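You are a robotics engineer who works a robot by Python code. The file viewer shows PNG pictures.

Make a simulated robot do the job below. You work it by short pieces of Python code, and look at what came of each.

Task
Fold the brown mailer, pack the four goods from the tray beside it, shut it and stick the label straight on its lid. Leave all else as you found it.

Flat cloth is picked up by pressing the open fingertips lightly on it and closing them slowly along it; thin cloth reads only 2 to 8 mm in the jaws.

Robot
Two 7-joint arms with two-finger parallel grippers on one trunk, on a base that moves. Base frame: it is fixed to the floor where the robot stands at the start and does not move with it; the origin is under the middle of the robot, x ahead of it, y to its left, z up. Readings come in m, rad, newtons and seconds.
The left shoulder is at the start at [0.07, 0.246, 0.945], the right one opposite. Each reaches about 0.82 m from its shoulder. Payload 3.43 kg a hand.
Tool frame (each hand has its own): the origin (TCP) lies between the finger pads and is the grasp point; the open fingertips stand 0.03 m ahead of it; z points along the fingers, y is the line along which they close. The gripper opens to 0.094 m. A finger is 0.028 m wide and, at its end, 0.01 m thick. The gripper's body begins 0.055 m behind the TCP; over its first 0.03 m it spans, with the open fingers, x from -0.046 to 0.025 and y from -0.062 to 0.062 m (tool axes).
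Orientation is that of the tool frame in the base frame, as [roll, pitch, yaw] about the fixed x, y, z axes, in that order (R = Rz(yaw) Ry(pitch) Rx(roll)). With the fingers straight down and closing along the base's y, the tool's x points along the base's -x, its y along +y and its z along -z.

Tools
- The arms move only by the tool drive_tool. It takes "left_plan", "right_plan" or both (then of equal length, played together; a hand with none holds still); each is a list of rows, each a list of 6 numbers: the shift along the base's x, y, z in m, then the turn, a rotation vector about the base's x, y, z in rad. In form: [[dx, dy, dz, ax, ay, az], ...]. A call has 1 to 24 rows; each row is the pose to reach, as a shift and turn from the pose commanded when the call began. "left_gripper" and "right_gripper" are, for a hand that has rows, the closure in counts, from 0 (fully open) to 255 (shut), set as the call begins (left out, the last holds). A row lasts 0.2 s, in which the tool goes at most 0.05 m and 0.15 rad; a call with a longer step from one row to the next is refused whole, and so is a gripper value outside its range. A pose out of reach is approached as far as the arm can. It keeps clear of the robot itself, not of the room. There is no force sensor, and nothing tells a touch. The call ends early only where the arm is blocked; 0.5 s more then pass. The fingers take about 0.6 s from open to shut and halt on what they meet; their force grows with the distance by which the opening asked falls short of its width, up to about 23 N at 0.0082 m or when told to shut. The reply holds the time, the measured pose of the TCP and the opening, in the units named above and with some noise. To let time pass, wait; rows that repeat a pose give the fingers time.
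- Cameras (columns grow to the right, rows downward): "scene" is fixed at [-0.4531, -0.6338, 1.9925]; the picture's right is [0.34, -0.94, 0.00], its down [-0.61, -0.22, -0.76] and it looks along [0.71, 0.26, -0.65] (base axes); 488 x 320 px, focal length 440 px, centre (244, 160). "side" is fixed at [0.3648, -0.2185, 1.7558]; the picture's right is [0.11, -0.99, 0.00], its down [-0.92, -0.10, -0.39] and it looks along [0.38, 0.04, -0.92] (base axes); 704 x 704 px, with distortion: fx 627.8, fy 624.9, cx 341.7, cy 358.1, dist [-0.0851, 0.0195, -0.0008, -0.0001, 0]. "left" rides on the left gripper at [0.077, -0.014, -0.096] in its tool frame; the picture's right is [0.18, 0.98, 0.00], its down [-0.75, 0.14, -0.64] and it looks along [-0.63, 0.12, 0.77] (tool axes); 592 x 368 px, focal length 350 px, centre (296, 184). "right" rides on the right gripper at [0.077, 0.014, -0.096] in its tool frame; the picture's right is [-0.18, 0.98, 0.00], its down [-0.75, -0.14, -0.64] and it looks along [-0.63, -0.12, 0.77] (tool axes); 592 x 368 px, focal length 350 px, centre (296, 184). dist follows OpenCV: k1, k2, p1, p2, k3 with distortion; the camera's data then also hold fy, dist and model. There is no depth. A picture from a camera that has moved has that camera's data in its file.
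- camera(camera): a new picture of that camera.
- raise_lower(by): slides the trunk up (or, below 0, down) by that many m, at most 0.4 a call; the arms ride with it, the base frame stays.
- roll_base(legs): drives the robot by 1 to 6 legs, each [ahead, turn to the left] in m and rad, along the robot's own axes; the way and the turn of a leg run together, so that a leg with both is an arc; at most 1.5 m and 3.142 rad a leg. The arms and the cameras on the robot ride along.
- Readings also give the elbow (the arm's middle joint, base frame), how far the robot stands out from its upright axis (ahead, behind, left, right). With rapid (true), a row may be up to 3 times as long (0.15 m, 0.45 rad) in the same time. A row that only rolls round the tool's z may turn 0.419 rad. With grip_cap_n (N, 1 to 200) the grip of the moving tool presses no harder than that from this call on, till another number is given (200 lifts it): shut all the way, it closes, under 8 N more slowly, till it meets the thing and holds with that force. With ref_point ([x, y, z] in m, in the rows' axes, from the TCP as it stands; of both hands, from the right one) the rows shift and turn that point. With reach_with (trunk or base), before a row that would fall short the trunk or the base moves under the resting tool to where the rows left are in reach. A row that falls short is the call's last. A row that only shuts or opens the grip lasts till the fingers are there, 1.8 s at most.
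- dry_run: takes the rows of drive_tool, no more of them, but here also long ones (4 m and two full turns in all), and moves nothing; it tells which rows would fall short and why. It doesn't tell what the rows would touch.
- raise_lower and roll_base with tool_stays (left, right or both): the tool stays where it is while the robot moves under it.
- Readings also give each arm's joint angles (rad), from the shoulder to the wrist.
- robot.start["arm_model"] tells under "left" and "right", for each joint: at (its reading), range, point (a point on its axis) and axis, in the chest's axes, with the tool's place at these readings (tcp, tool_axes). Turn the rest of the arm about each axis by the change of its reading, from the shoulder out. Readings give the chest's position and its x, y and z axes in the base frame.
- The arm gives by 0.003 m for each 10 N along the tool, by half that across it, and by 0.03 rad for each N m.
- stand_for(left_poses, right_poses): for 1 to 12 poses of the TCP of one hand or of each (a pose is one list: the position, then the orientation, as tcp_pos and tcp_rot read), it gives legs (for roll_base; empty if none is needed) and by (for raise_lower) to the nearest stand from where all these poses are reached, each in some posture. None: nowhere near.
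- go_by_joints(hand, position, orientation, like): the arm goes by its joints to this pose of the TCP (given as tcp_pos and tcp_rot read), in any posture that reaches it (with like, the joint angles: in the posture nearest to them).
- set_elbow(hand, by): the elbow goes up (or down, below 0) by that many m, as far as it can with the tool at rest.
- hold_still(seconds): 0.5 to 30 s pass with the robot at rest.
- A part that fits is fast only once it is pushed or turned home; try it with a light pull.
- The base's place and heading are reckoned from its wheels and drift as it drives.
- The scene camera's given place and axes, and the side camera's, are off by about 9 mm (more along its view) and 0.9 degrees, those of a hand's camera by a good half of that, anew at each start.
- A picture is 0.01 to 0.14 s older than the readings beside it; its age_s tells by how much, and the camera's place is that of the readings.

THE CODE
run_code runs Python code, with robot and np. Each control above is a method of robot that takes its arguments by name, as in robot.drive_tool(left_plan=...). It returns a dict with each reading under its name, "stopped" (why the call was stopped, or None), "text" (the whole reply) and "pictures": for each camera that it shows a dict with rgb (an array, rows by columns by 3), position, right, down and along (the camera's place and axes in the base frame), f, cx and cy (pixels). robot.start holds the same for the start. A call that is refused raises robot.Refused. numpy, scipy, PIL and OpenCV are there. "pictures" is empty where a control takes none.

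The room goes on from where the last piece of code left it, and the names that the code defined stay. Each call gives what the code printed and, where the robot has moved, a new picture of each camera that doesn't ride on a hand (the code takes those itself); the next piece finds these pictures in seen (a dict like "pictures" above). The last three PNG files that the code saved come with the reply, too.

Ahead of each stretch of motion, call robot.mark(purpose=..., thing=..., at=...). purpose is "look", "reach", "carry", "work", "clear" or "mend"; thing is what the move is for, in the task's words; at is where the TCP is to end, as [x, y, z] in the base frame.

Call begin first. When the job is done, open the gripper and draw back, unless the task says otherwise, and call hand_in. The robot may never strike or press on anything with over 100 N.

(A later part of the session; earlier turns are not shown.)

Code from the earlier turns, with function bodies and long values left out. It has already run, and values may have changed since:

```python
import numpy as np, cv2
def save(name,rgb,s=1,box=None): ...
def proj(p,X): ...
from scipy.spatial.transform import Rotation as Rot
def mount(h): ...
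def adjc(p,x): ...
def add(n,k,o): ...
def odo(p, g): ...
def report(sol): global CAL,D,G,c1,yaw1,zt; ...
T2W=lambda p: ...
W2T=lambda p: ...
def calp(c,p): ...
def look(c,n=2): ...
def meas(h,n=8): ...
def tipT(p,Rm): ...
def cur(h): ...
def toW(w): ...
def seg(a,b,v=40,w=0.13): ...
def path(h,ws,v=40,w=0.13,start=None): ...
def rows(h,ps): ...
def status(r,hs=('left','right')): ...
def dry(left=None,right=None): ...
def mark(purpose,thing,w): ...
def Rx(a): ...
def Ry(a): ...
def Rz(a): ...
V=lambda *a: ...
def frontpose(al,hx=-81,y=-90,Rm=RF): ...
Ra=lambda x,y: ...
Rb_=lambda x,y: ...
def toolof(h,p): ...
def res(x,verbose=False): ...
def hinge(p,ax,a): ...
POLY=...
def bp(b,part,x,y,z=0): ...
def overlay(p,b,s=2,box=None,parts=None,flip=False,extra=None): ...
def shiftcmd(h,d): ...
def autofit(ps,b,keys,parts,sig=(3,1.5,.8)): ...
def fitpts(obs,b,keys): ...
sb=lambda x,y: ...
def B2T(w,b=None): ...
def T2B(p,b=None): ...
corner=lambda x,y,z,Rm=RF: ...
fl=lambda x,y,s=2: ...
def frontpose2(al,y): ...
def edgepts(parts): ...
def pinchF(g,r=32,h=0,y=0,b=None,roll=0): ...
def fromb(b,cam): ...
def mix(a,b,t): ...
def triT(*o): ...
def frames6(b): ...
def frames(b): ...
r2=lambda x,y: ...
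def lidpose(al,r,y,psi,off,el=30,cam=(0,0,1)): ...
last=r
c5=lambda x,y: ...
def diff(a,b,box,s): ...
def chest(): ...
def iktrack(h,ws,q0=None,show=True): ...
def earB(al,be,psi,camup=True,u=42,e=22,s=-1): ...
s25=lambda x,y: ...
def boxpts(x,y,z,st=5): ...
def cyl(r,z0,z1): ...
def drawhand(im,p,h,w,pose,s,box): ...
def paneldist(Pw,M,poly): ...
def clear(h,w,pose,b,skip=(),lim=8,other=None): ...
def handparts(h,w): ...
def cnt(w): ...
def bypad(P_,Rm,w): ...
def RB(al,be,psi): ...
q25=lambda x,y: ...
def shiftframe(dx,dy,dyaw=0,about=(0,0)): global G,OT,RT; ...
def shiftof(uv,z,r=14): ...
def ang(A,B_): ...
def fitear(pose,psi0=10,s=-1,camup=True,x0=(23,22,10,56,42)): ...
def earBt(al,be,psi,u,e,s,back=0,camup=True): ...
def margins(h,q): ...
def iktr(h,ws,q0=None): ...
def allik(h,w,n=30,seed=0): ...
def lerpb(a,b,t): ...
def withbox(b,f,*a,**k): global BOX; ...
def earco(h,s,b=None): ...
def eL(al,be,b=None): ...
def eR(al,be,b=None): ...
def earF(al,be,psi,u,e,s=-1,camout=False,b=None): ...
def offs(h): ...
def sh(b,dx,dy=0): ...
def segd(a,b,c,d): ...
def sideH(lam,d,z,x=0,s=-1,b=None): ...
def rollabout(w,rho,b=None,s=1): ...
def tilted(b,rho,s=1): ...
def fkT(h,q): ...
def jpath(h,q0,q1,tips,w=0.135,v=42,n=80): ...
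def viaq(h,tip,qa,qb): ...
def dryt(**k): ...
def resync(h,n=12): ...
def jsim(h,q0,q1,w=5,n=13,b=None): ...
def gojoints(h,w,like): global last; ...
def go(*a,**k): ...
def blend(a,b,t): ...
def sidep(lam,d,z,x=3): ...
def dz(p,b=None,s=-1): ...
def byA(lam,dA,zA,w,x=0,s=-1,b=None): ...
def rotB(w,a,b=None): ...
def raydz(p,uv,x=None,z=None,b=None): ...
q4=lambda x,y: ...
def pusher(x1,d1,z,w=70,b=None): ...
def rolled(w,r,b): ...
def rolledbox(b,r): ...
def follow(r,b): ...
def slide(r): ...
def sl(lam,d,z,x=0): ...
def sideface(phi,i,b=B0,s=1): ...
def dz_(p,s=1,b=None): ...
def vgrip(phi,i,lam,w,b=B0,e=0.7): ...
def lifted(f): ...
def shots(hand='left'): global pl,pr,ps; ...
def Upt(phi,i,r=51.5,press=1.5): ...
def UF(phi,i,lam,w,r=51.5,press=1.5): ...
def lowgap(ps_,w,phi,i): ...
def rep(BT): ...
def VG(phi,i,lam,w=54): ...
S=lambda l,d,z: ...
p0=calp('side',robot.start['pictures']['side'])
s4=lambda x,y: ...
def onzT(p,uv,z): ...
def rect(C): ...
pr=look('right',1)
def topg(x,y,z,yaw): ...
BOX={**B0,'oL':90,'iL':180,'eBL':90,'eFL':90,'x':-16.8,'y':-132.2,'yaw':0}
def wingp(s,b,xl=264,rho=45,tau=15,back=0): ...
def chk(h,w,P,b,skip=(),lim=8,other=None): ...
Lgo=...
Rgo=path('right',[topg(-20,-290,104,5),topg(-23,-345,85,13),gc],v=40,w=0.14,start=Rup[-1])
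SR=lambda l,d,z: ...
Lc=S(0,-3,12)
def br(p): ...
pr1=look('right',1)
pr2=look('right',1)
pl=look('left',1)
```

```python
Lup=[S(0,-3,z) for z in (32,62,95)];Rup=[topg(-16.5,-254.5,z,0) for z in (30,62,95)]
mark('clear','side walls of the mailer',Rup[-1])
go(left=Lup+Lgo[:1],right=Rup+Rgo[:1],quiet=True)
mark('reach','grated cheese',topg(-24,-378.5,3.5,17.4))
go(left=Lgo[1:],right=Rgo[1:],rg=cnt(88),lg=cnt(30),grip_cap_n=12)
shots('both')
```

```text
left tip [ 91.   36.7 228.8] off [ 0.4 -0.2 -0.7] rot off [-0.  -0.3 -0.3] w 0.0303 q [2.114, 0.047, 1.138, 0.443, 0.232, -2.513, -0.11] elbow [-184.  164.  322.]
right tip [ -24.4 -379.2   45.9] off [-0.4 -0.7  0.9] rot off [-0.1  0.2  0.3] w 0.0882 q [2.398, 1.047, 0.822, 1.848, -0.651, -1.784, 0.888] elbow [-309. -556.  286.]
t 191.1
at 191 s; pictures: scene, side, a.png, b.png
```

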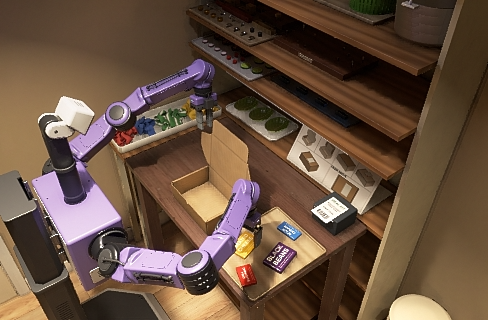

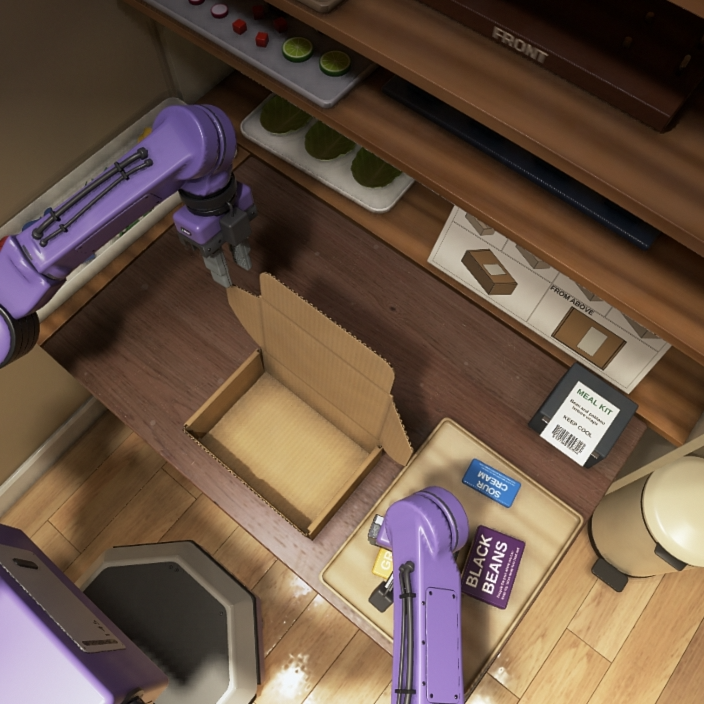

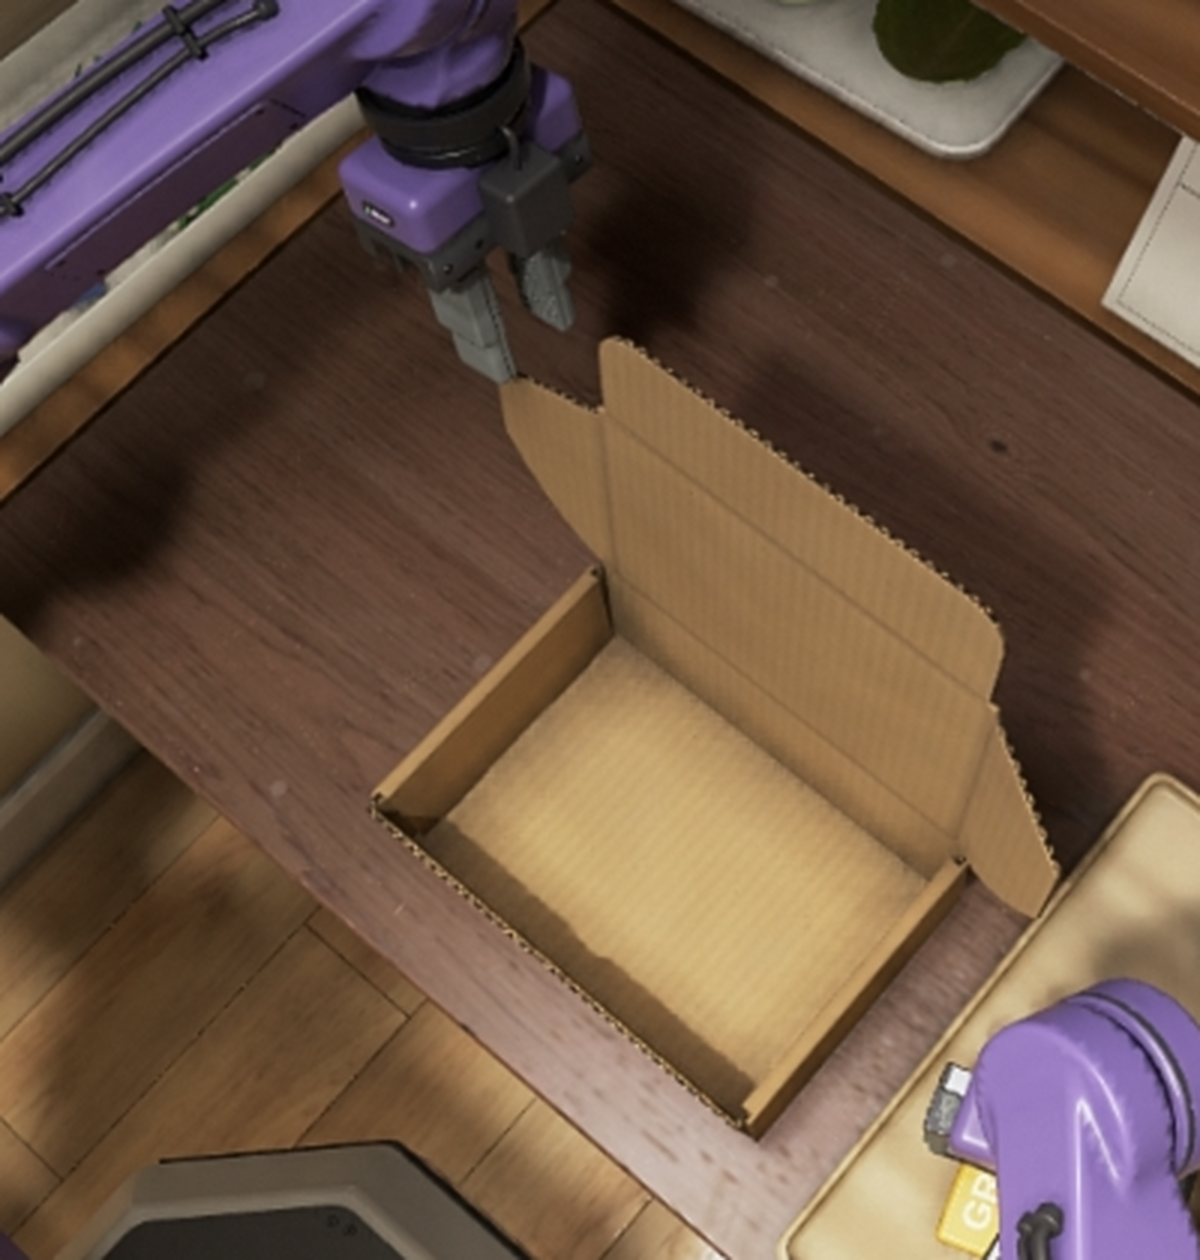

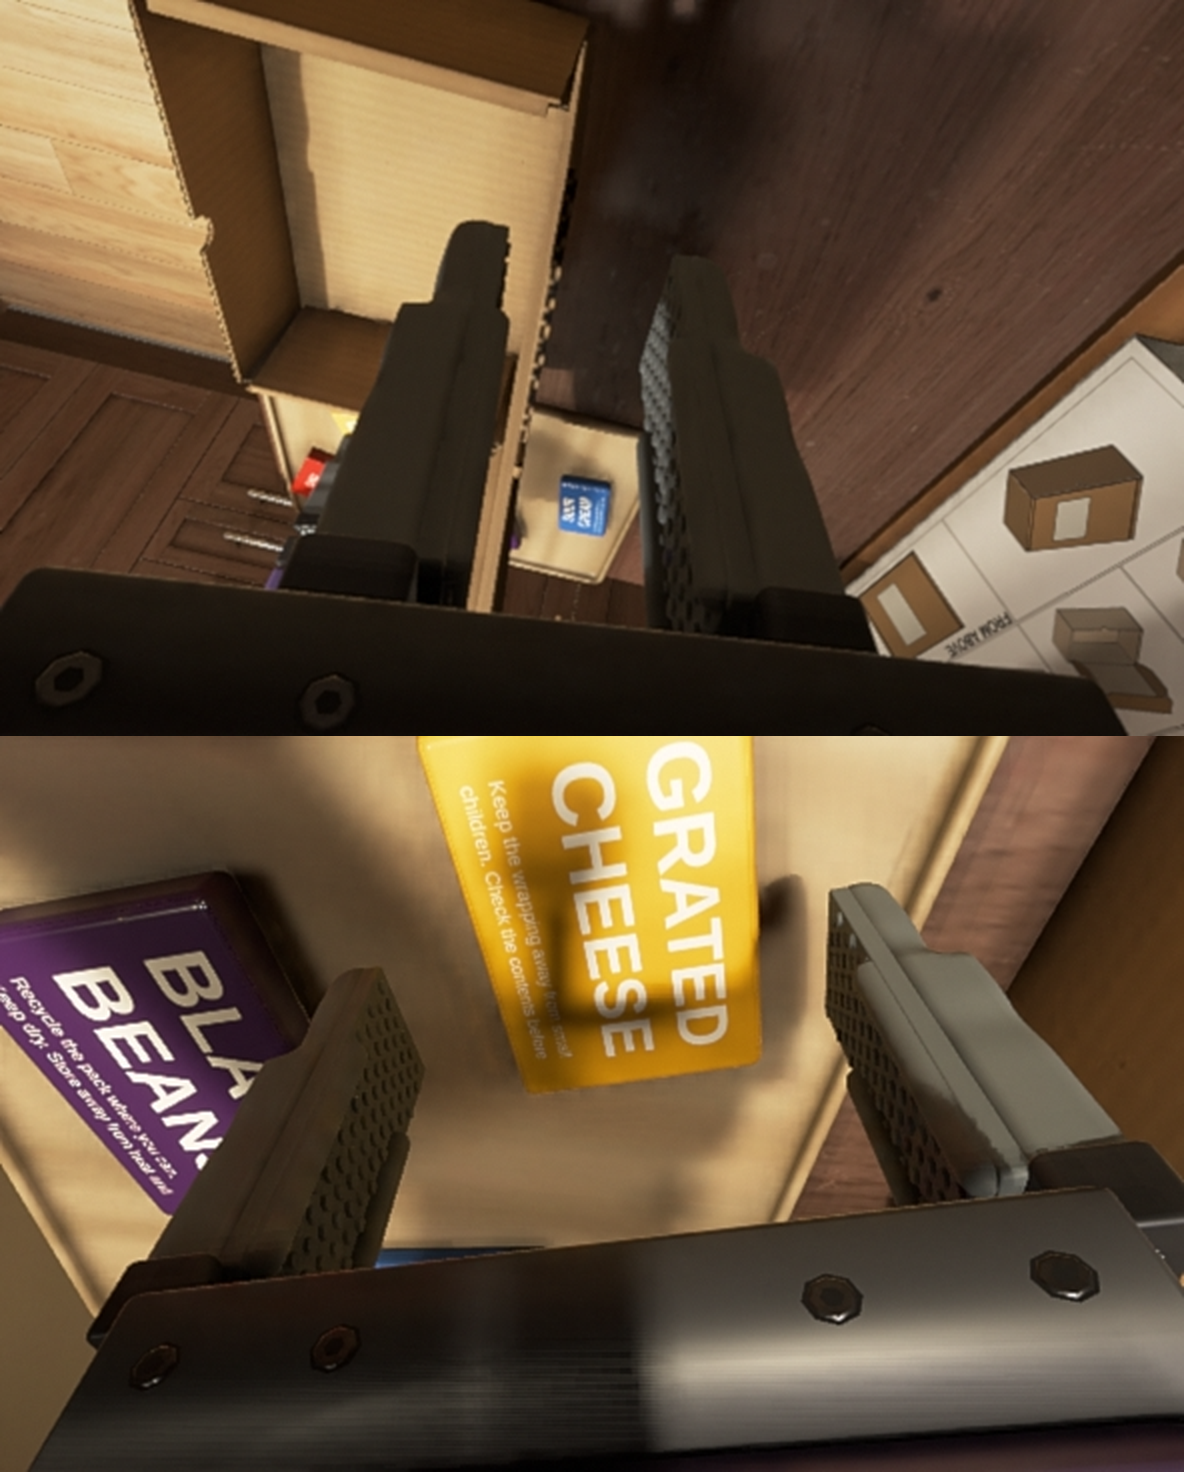

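```python
print(triT((p0,s4(259,442)),(pr,r2(763,1066-736))),triT((p0,s4(429,509)),(pr,r2(527,1096-736))))
print('beans top corner',triT((p0,s4(507,767)),(pr,r2(212,897-736))))
X=onzT(p0,s4(507,767),17)
for z in (-2,0,2,4,10,15,17,19): print(z,(proj(pr,T2W(V(X[0],X[1],z)))[0]*2+V(0,736)).round(0))
for u in ((763,1066),(527,1096),(415,737),(752,737)): print(onzT(pr,r2(u[0],u[1]-736),13).round(1))
save('c.png',br(pr),6,(0,40,200,200))
```

```text
(array([  11.6, -330.3,   21.8]), np.float64(0.8)) (array([  32.9, -395.6,   19.2]), np.float64(1.6))
beans top corner (array([ -23.6, -472.5,   23.8]), np.float64(5.3))
-2 [233. 840.]
0 [230. 843.]
2 [227. 846.]
4 [224. 848.]
10 [214. 857.]
15 [205. 865.]
17 [201. 869.]
19 [197. 872.]
[  17.6 -326.6   13. ]
[  38.  -394.8   13. ]
[ -58.6 -424.8   13. ]
[ -67.5 -353.3   13. ]
at 191 s; pictures: c.png
```

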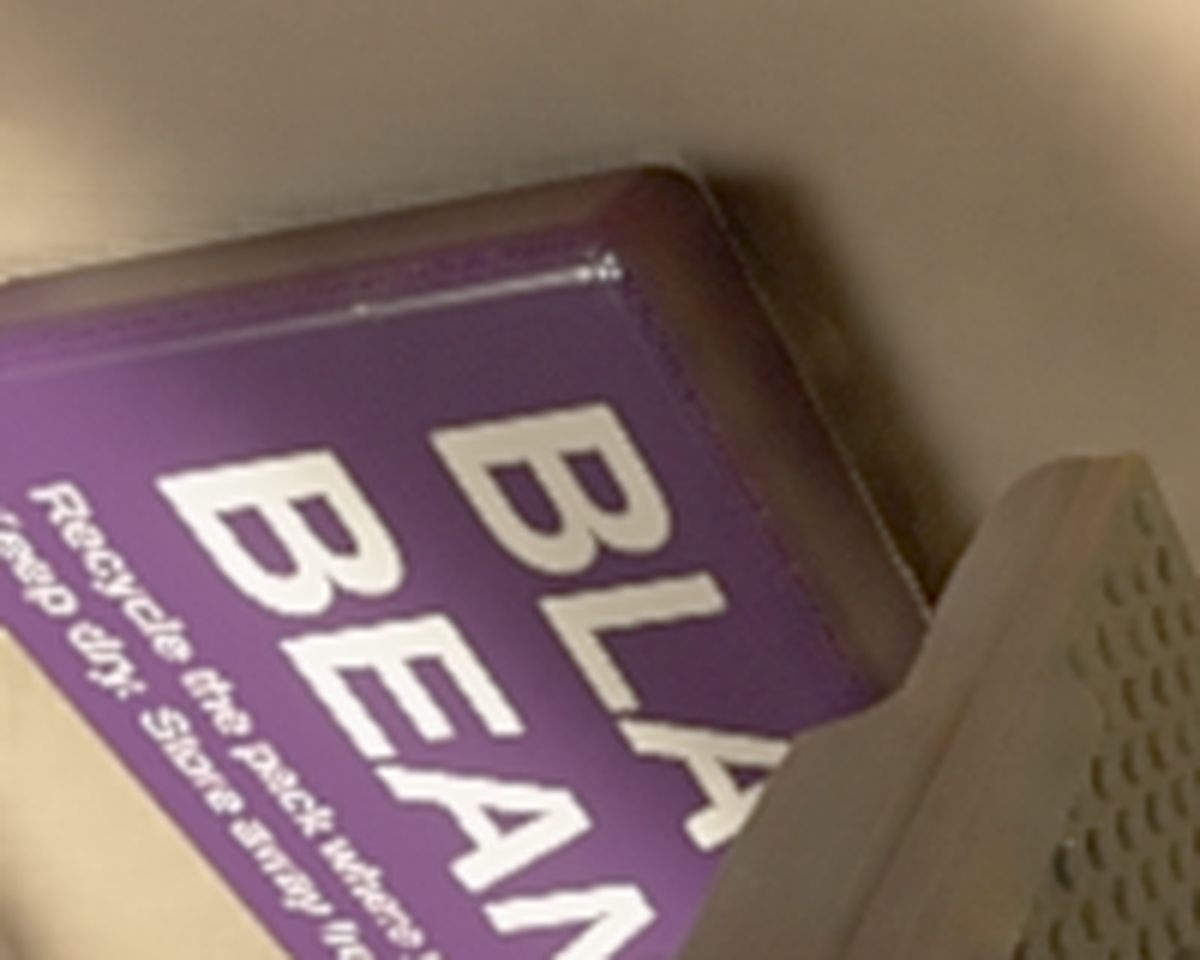

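```python
g1=topg(-24.3,-377.3,4.5,17.4)
go(right=path('right',[g1],v=22),quiet=True)
go(right=[g1],rg=255,grip_cap_n=12)
shots('right')
```

```text
left tip [ 91.1  37.  228.8] off [ 0.5  0.  -0.7] rot off [ 0.  -0.4 -0.3] w 0.0303 q [2.115, 0.049, 1.138, 0.447, 0.232, -2.512, -0.11] elbow [-184.  164.  322.]
right tip [ -25.6 -378.7    5.4] off [-1.3 -1.4  0.9] rot off [0.2 0.1 0.1] w 0.0698 q [2.334, 1.065, 0.791, 1.883, -0.761, -1.667, 0.853] elbow [-304. -560.  277.]
t 194.1
at 194 s; pictures: scene, side, a.png, b.png
```

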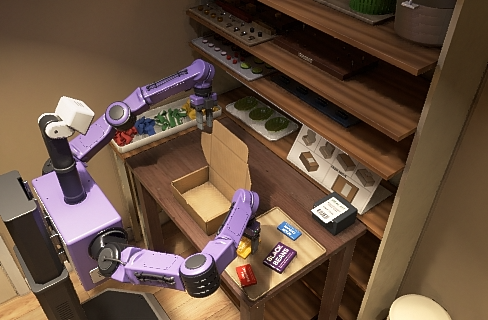

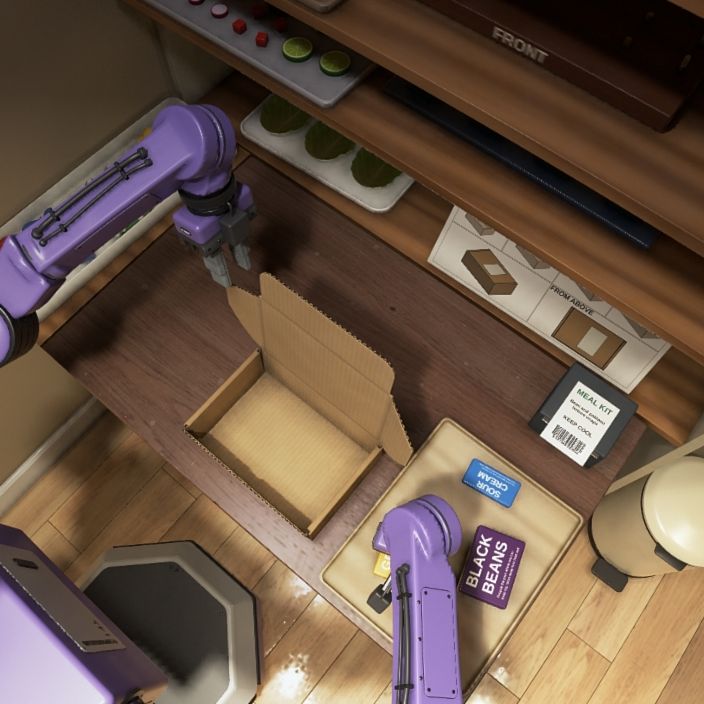

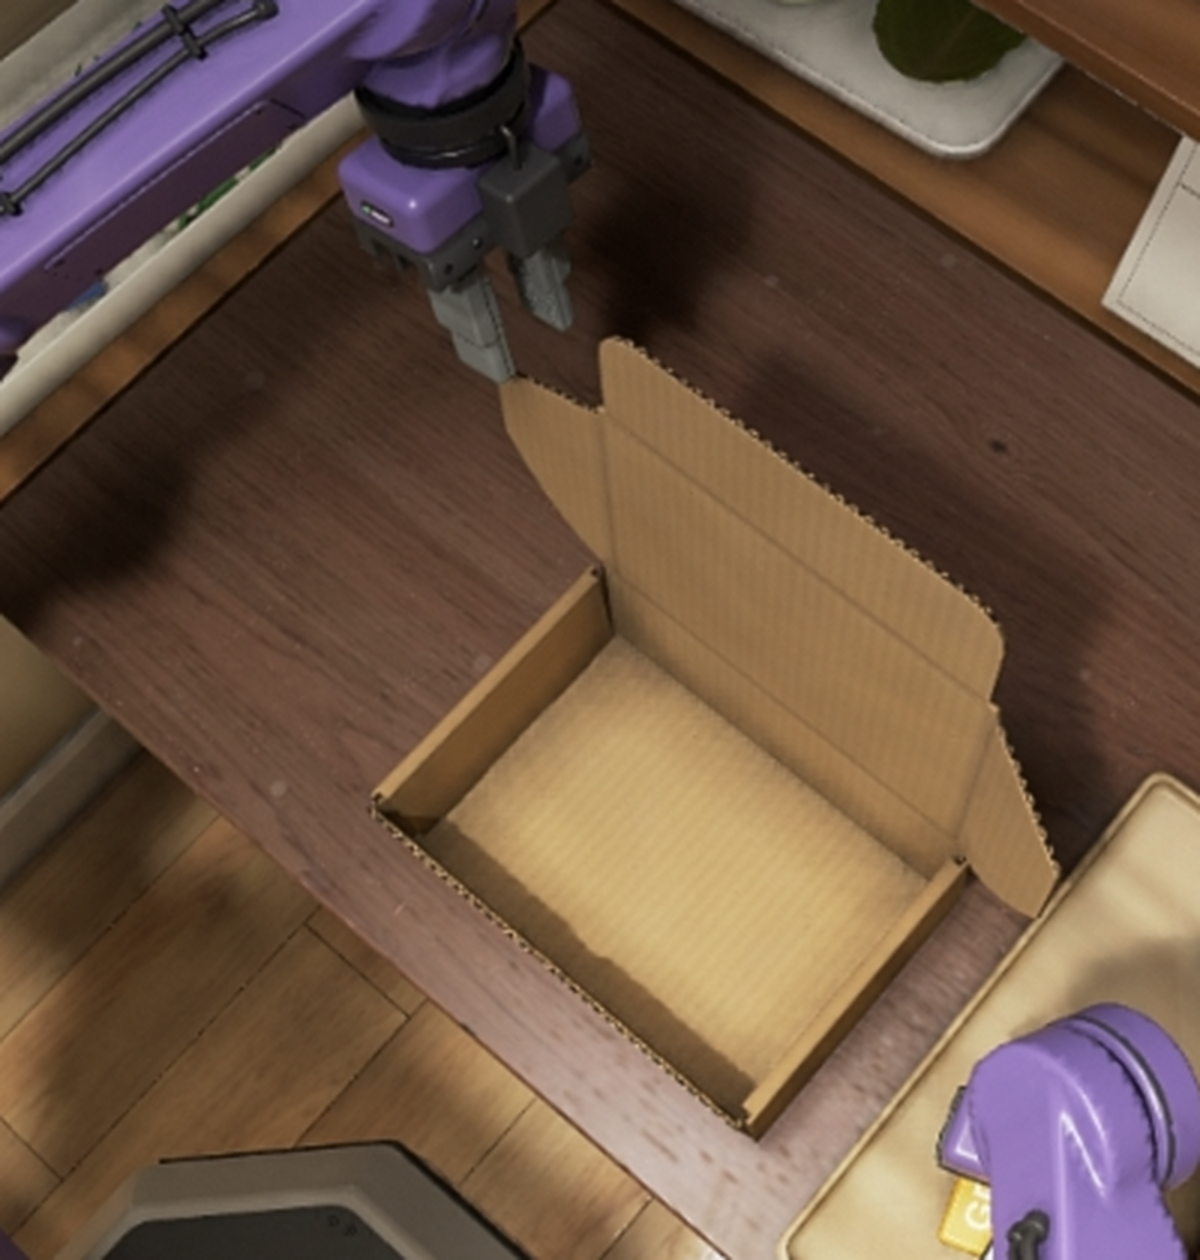

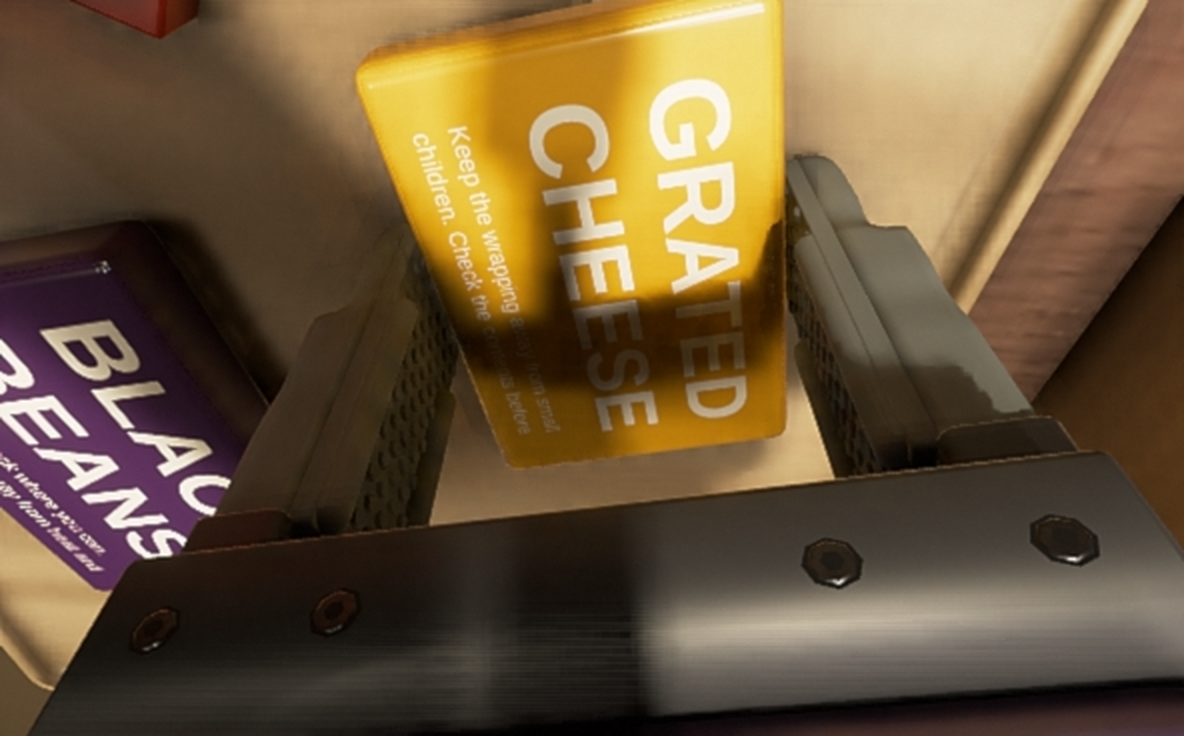

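```python
from scipy.interpolate import PchipInterpolator
from scipy.spatial.transform import Slerp
def spl(h,ws,v=44,w=0.135,start=None,ease=(0.5,0.35)):
    "smooth rows through the poses ws, easing in and out"
    ws=[start or cur(h)]+list(ws);P=np.array([a[0] for a in ws]);Rs=Rot.from_matrix([a[1] for a in ws])
    c=np.r_[0,np.cumsum([max(np.linalg.norm(P[i+1]-P[i])/v,(Rs[i+1]*Rs[i].inv()).magnitude()/w,1e-3) for i in range(len(ws)-1)])]
    f=PchipInterpolator(c,P);g=Slerp(c,Rs);u=np.linspace(0,c[-1],600);X=f(u);Rr=g(u);Tc=X-30*Rr.as_matrix()[:,:,2]
    ds=np.maximum(np.linalg.norm(np.diff(Tc,axis=0),axis=1)/v,(Rr[1:]*Rr[:-1].inv()).magnitude()/w);s=np.r_[0,np.cumsum(ds)]
    n=max(2,int(np.ceil(s[-1]+(1-ease[0])+(1-ease[1]))));st=np.ones(n);st[0]=ease[0];st[-1]=ease[1]
    uu=np.clip(np.interp(np.cumsum(st)/st.sum()*s[-1],s,u),0,c[-1]);return [(f(a),g(a).as_matrix()) for a in uu]
def goodchk(P,L_,W_,b=None,lim=8,below=5,H=20):
    b=b or BOX;f=frames(b);pts=boxpts((-L_/2,L_/2),(-W_/2,W_/2),(below-H,below))[0]
    for i,w_ in enumerate(P):
        Pw=pts@w_[1].T+w_[0];o=['%s %.0f'%(n,d) for n in POLY if n!='base' for d in [paneldist(Pw,f[n],POLY[n]).min()] if d<lim]
        if o: print('good',i,w_[0].round(0),o)
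def dense(P,start,k=3): 
    Q=[start]+list(P);return [blend(Q[i],Q[i+1],t) for i in range(len(P)) for t in np.arange(1,k+1)/k]
pl1=topg(-9,-85,3.8,0)
P=spl('right',[topg(-26,-374,55,16),topg(-32,-335,102,10),topg(-30,-260,112,4),topg(-20,-180,100,0),topg(-10,-100,55,0),topg(-9,-85,18,0),pl1])
print(len(P));D=dense(P,cur('right'));goodchk(D,100,70,lim=12);chk('right',70,D[6:-3],BOX,lim=10,other=('left',30,[cur('left')]))
mark('carry','grated cheese',pl1)
go(right=P)
shots('right')
```

```text
11
left tip [ 91.   37.2 228.8] off [ 0.4  0.3 -0.7] rot off [ 0.  -0.4 -0.3] w 0.0303 q [2.114, 0.047, 1.138, 0.442, 0.236, -2.517, -0.106] elbow [-183.  163.  318.]
right tip [ -8.1 -87.5   4.5] off [ 0.9 -2.5  0.7] rot off [-0.1 -0.1  0.3] w 0.0698 q [2.185, 0.199, 0.953, 1.562, -0.515, -1.403, 1.436] elbow [-189. -350.  334.]
t 197.0
at 197 s; pictures: scene, side, a.png, b.png
```

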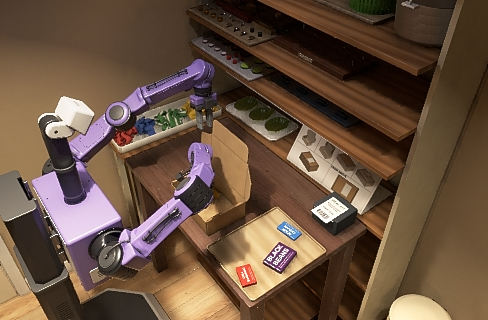

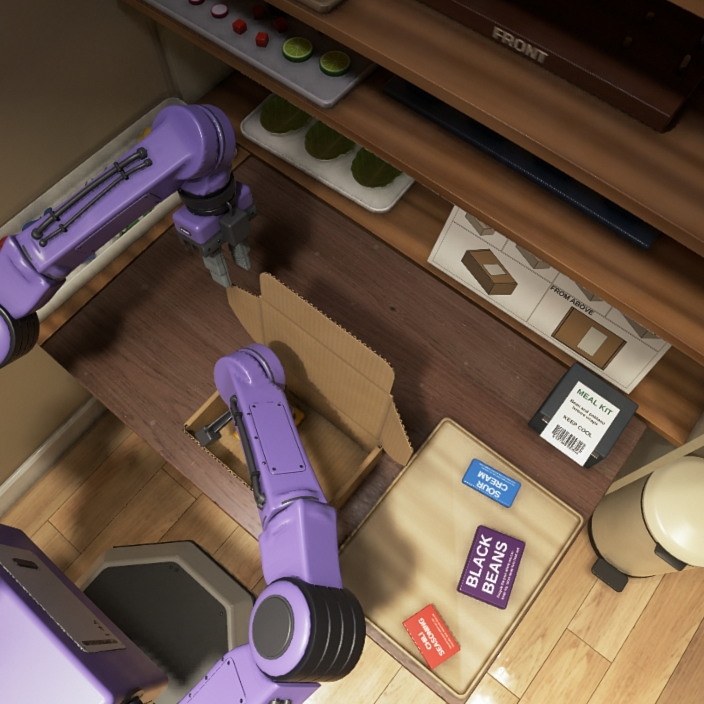

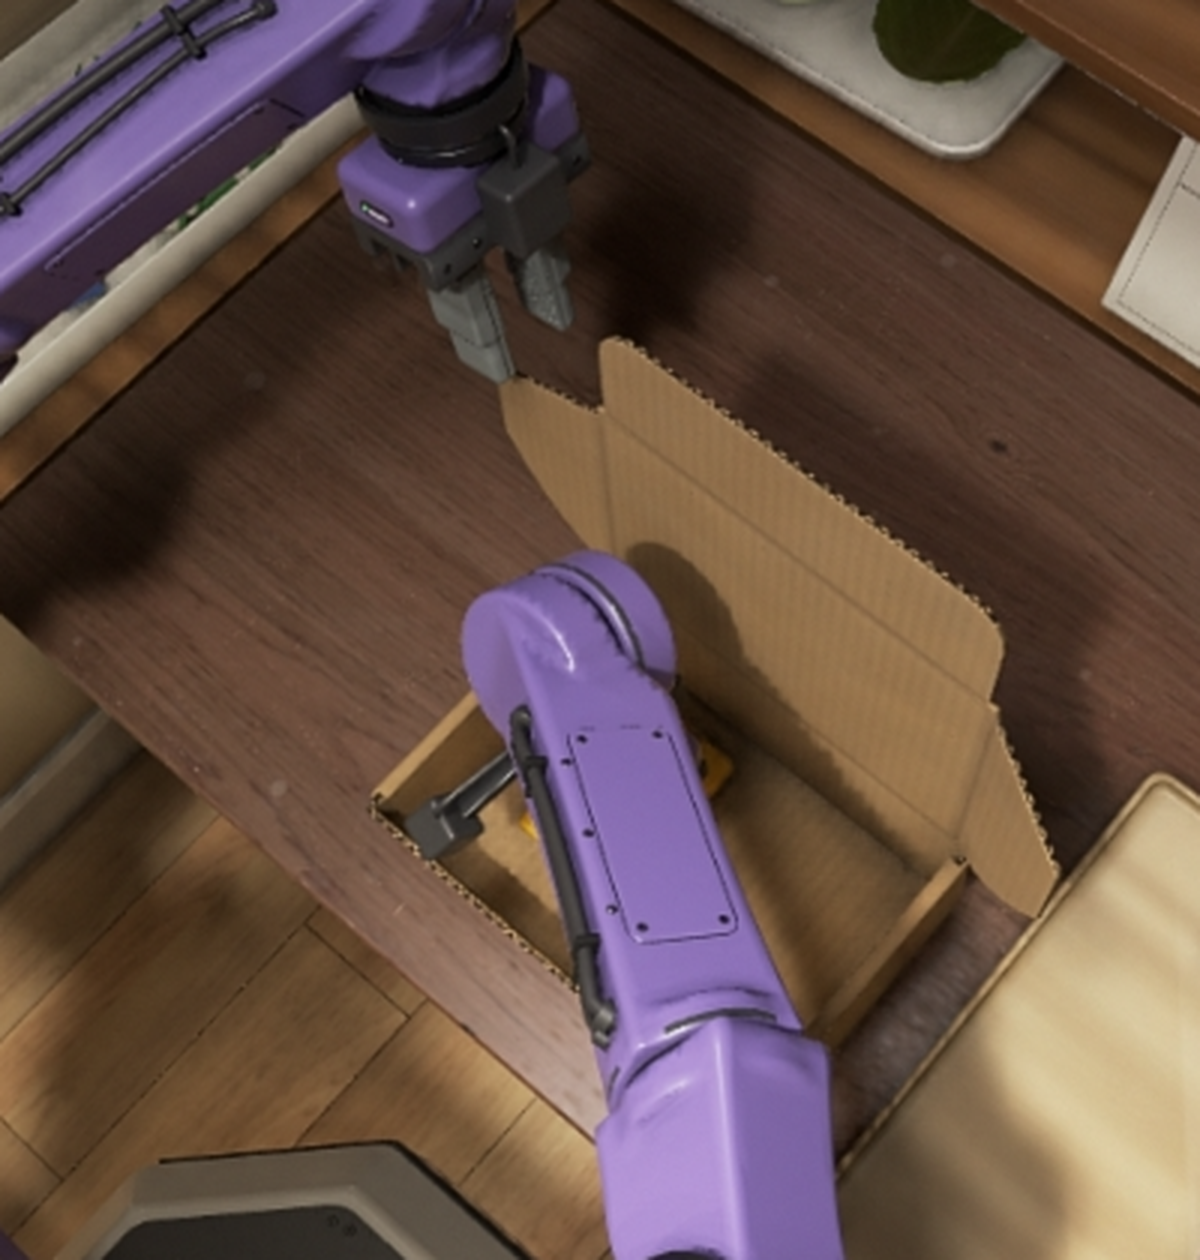

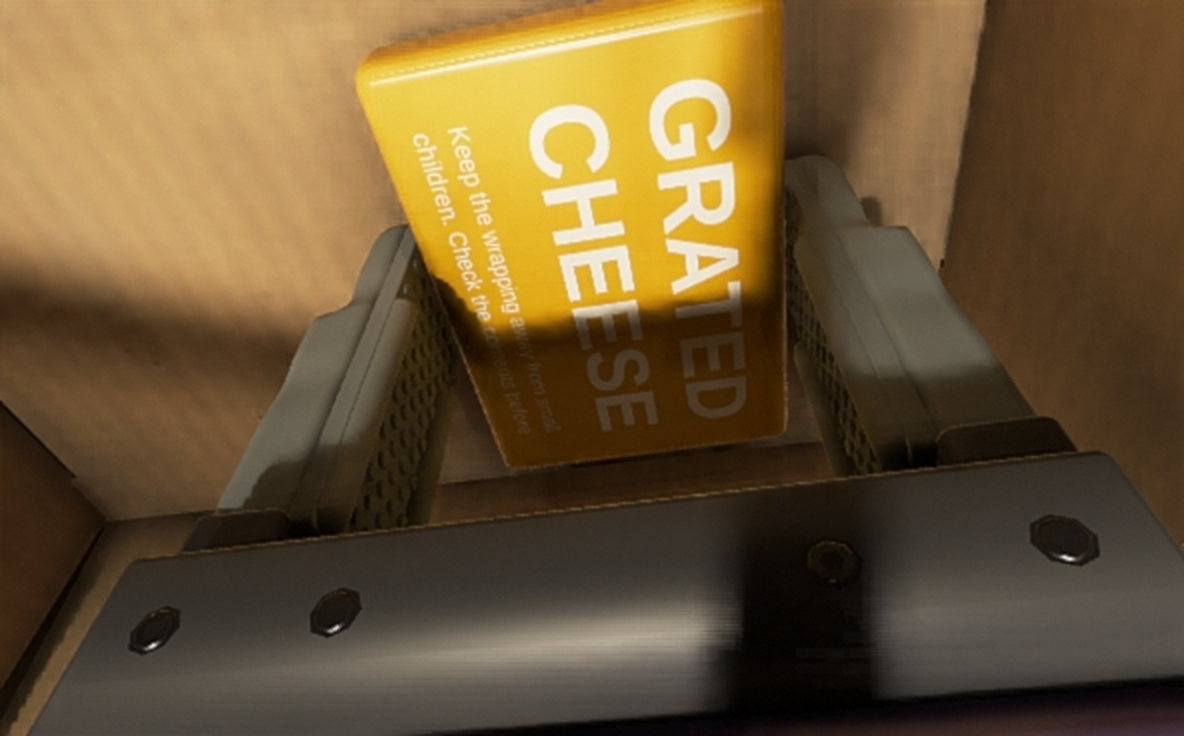

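```python
mark('clear','grated cheese',topg(-12,-100,60,0))
go(right=[pl1],rg=cnt(92),quiet=True)
gb=topg(37.7,-494.5,40,17.3)
P=spl('right',[topg(-9,-87,25,0),topg(-14,-125,78,0),topg(-22,-200,104,2),topg(-24,-300,104,7),topg(-5,-400,92,13),topg(30,-480,62,17),gb])
D=dense(P,cur('right'));print(len(P));chk('right',92,D[3:],BOX,lim=10)
mark('reach','black beans',topg(37.7,-494.5,5,17.3))
go(right=P)
shots('right');prA=pr
```

```text
13
left tip [ 91.1  37.1 228.9] off [ 0.5  0.2 -0.6] rot off [ 0.  -0.4 -0.3] w 0.0303 q [2.114, 0.042, 1.138, 0.431, 0.243, -2.527, -0.103] elbow [-183.  163.  318.]
right tip [  37.  -495.4   41.1] off [-0.7 -0.9  1.1] rot off [ 0.1  0.  -0.1] w 0.0925 q [2.274, 1.035, 0.82, 1.426, -0.644, -1.82, 0.525] elbow [-293. -556.  274.]
t 200.7
at 201 s; pictures: scene, side, a.png, b.png
```

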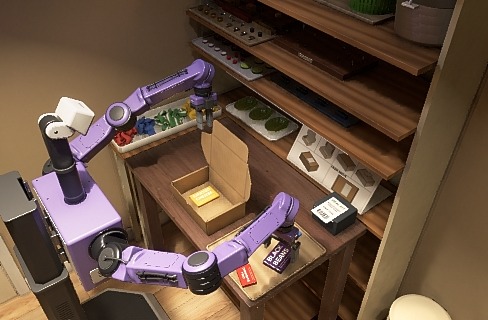

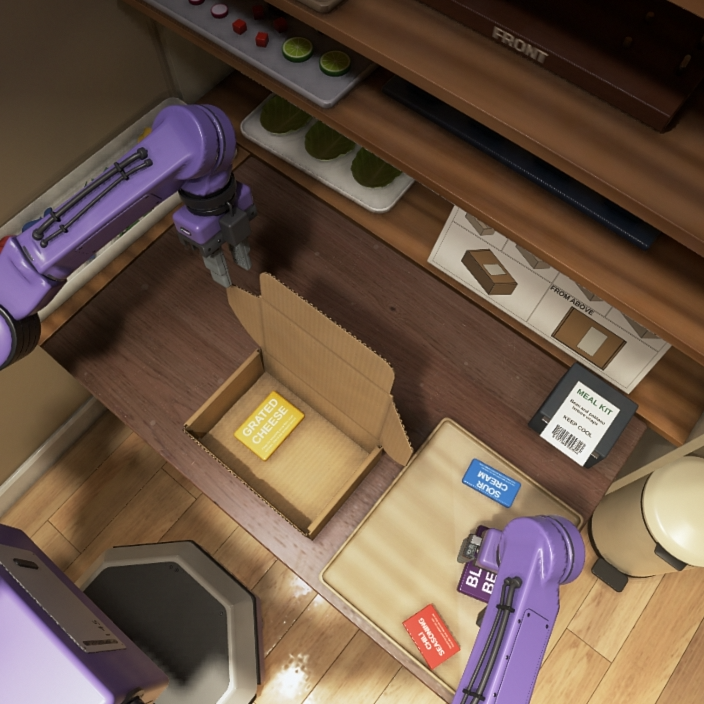

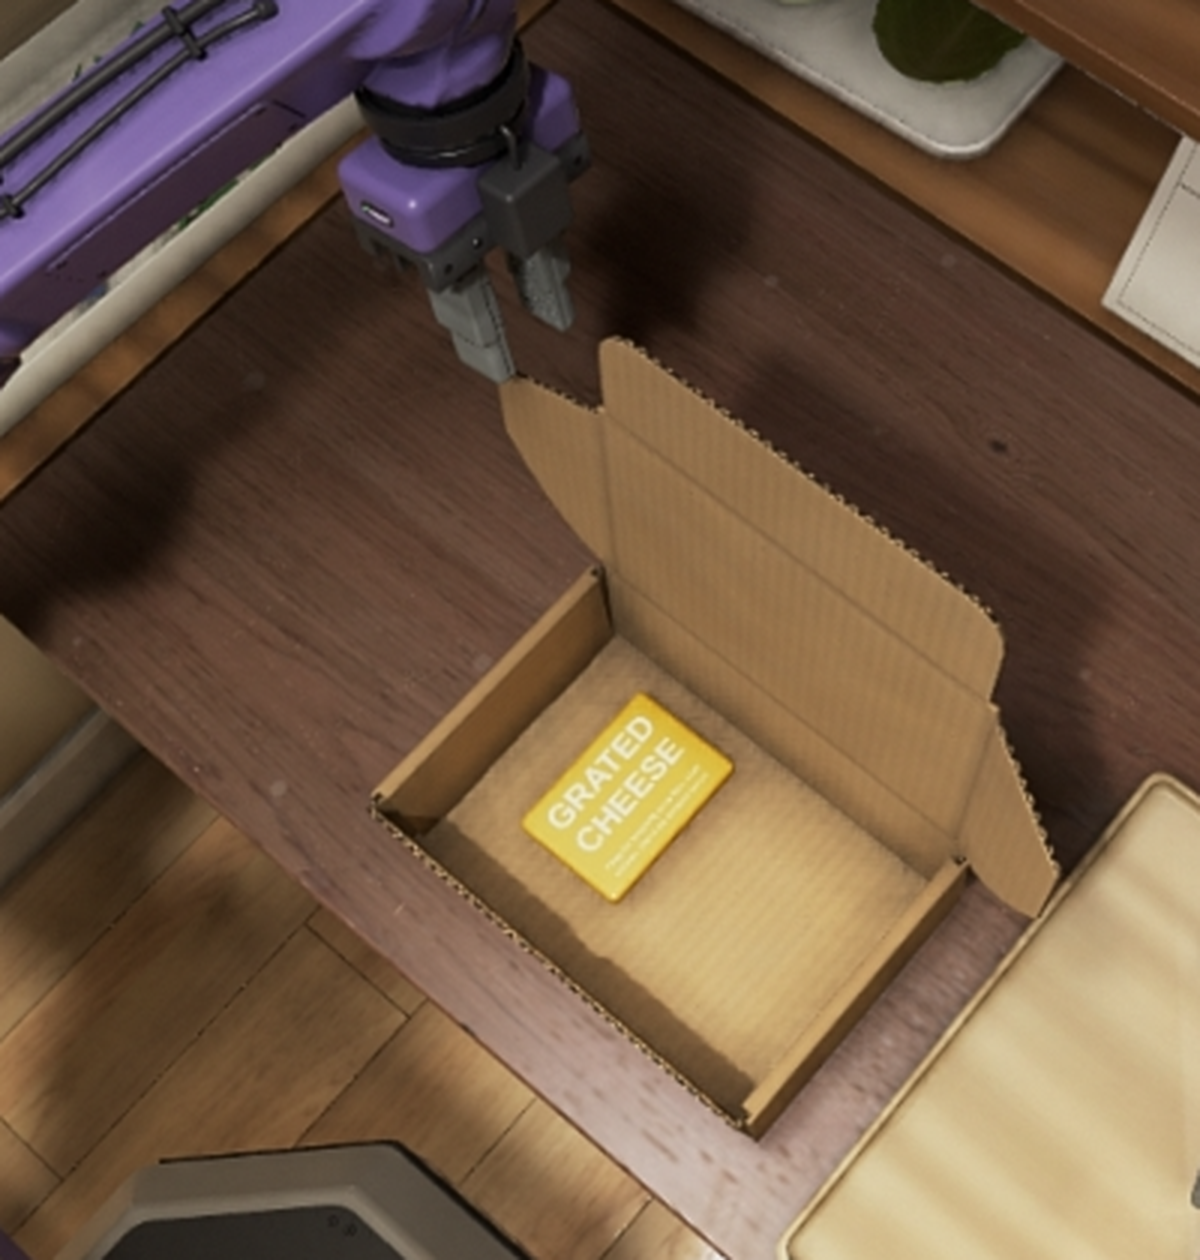

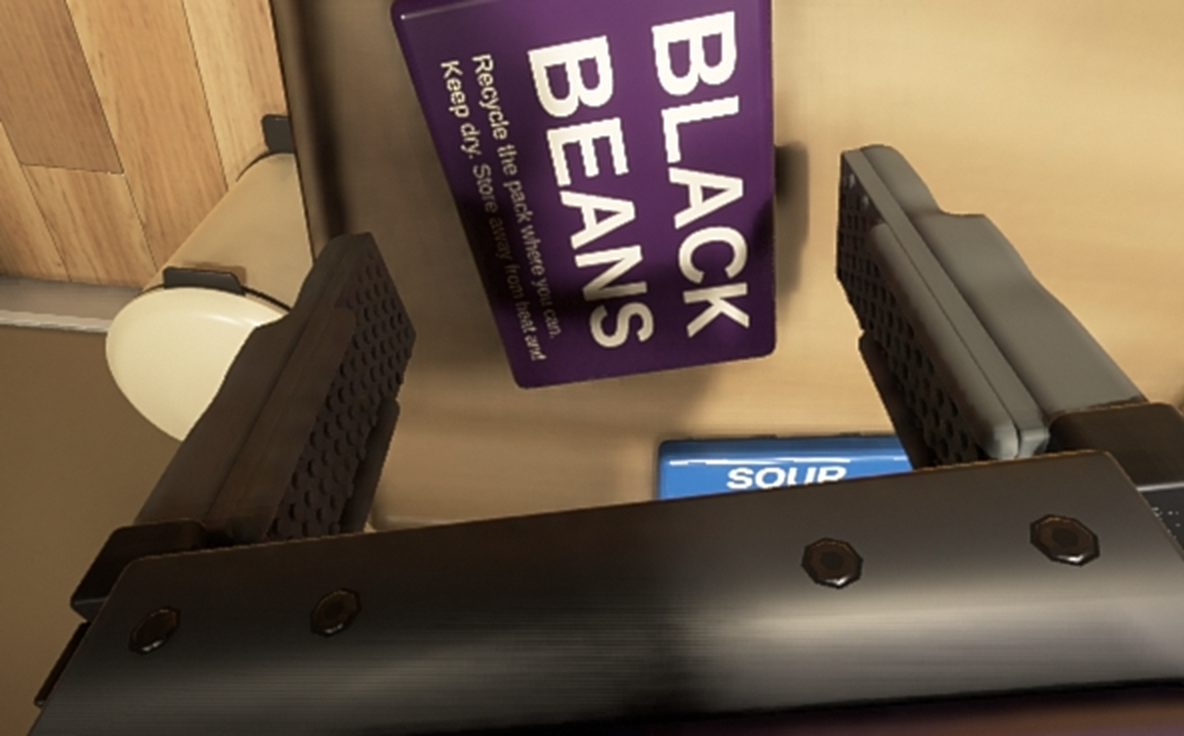

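```python
c=cur('right');Rm=Rz(17.3);m=tipT(np.array(last['right_tcp_pos']),Rot.from_euler('xyz',last['right_tcp_rot']).as_matrix())
E_=np.array([Rm.T@(onzT(pr,r2(*u),19)-m[0]) for u in ((776,357),(772,0),(519,390),(391,10))]);print(E_.round(1))
print('rim',[ (Rm.T@(onzT(pr,r2(*u),5)-m[0])).round(1) for u in ((300,30),(330,200))])
dy=E_[:,1].mean();print(dy)
g2=(c[0]+Rm@V(0,np.clip(dy-1,-3,3),0),c[1]);g2[0][2]=4.5
go(right=path('right',[g2],v=20),rg=cnt(88),quiet=True)
prB=look('right',1)
go(right=[g2],rg=255,grip_cap_n=12)
shots('right');save('c.png',prB['rgb'],2)
```

```text
[[ 56.6  38.4 -22.1]
 [-35.3  39.4 -22.1]
 [ 55.4 -35.4 -22.1]
 [-47.5 -34.7 -22.1]]
rim [array([-44.9, -60.1, -36.1]), array([ -5.5, -71. , -36.1])]
1.8958435188308567
left tip [ 91.   37.1 228.9] off [ 0.4  0.1 -0.6] rot off [ 0.  -0.4 -0.3] w 0.0303 q [2.115, 0.056, 1.138, 0.461, 0.222, -2.499, -0.115] elbow [-182.  167.  321.]
right tip [  35.9 -493.4    3.5] off [-1.5  0.3 -1. ] rot off [ 0.1  0.  -0.1] w 0.0715 q [2.187, 1.061, 0.846, 1.459, -0.731, -1.73, 0.506] elbow [-293. -557.  255.]
t 203.2
at 203 s; pictures: scene, side, a.png, b.png, c.png
```

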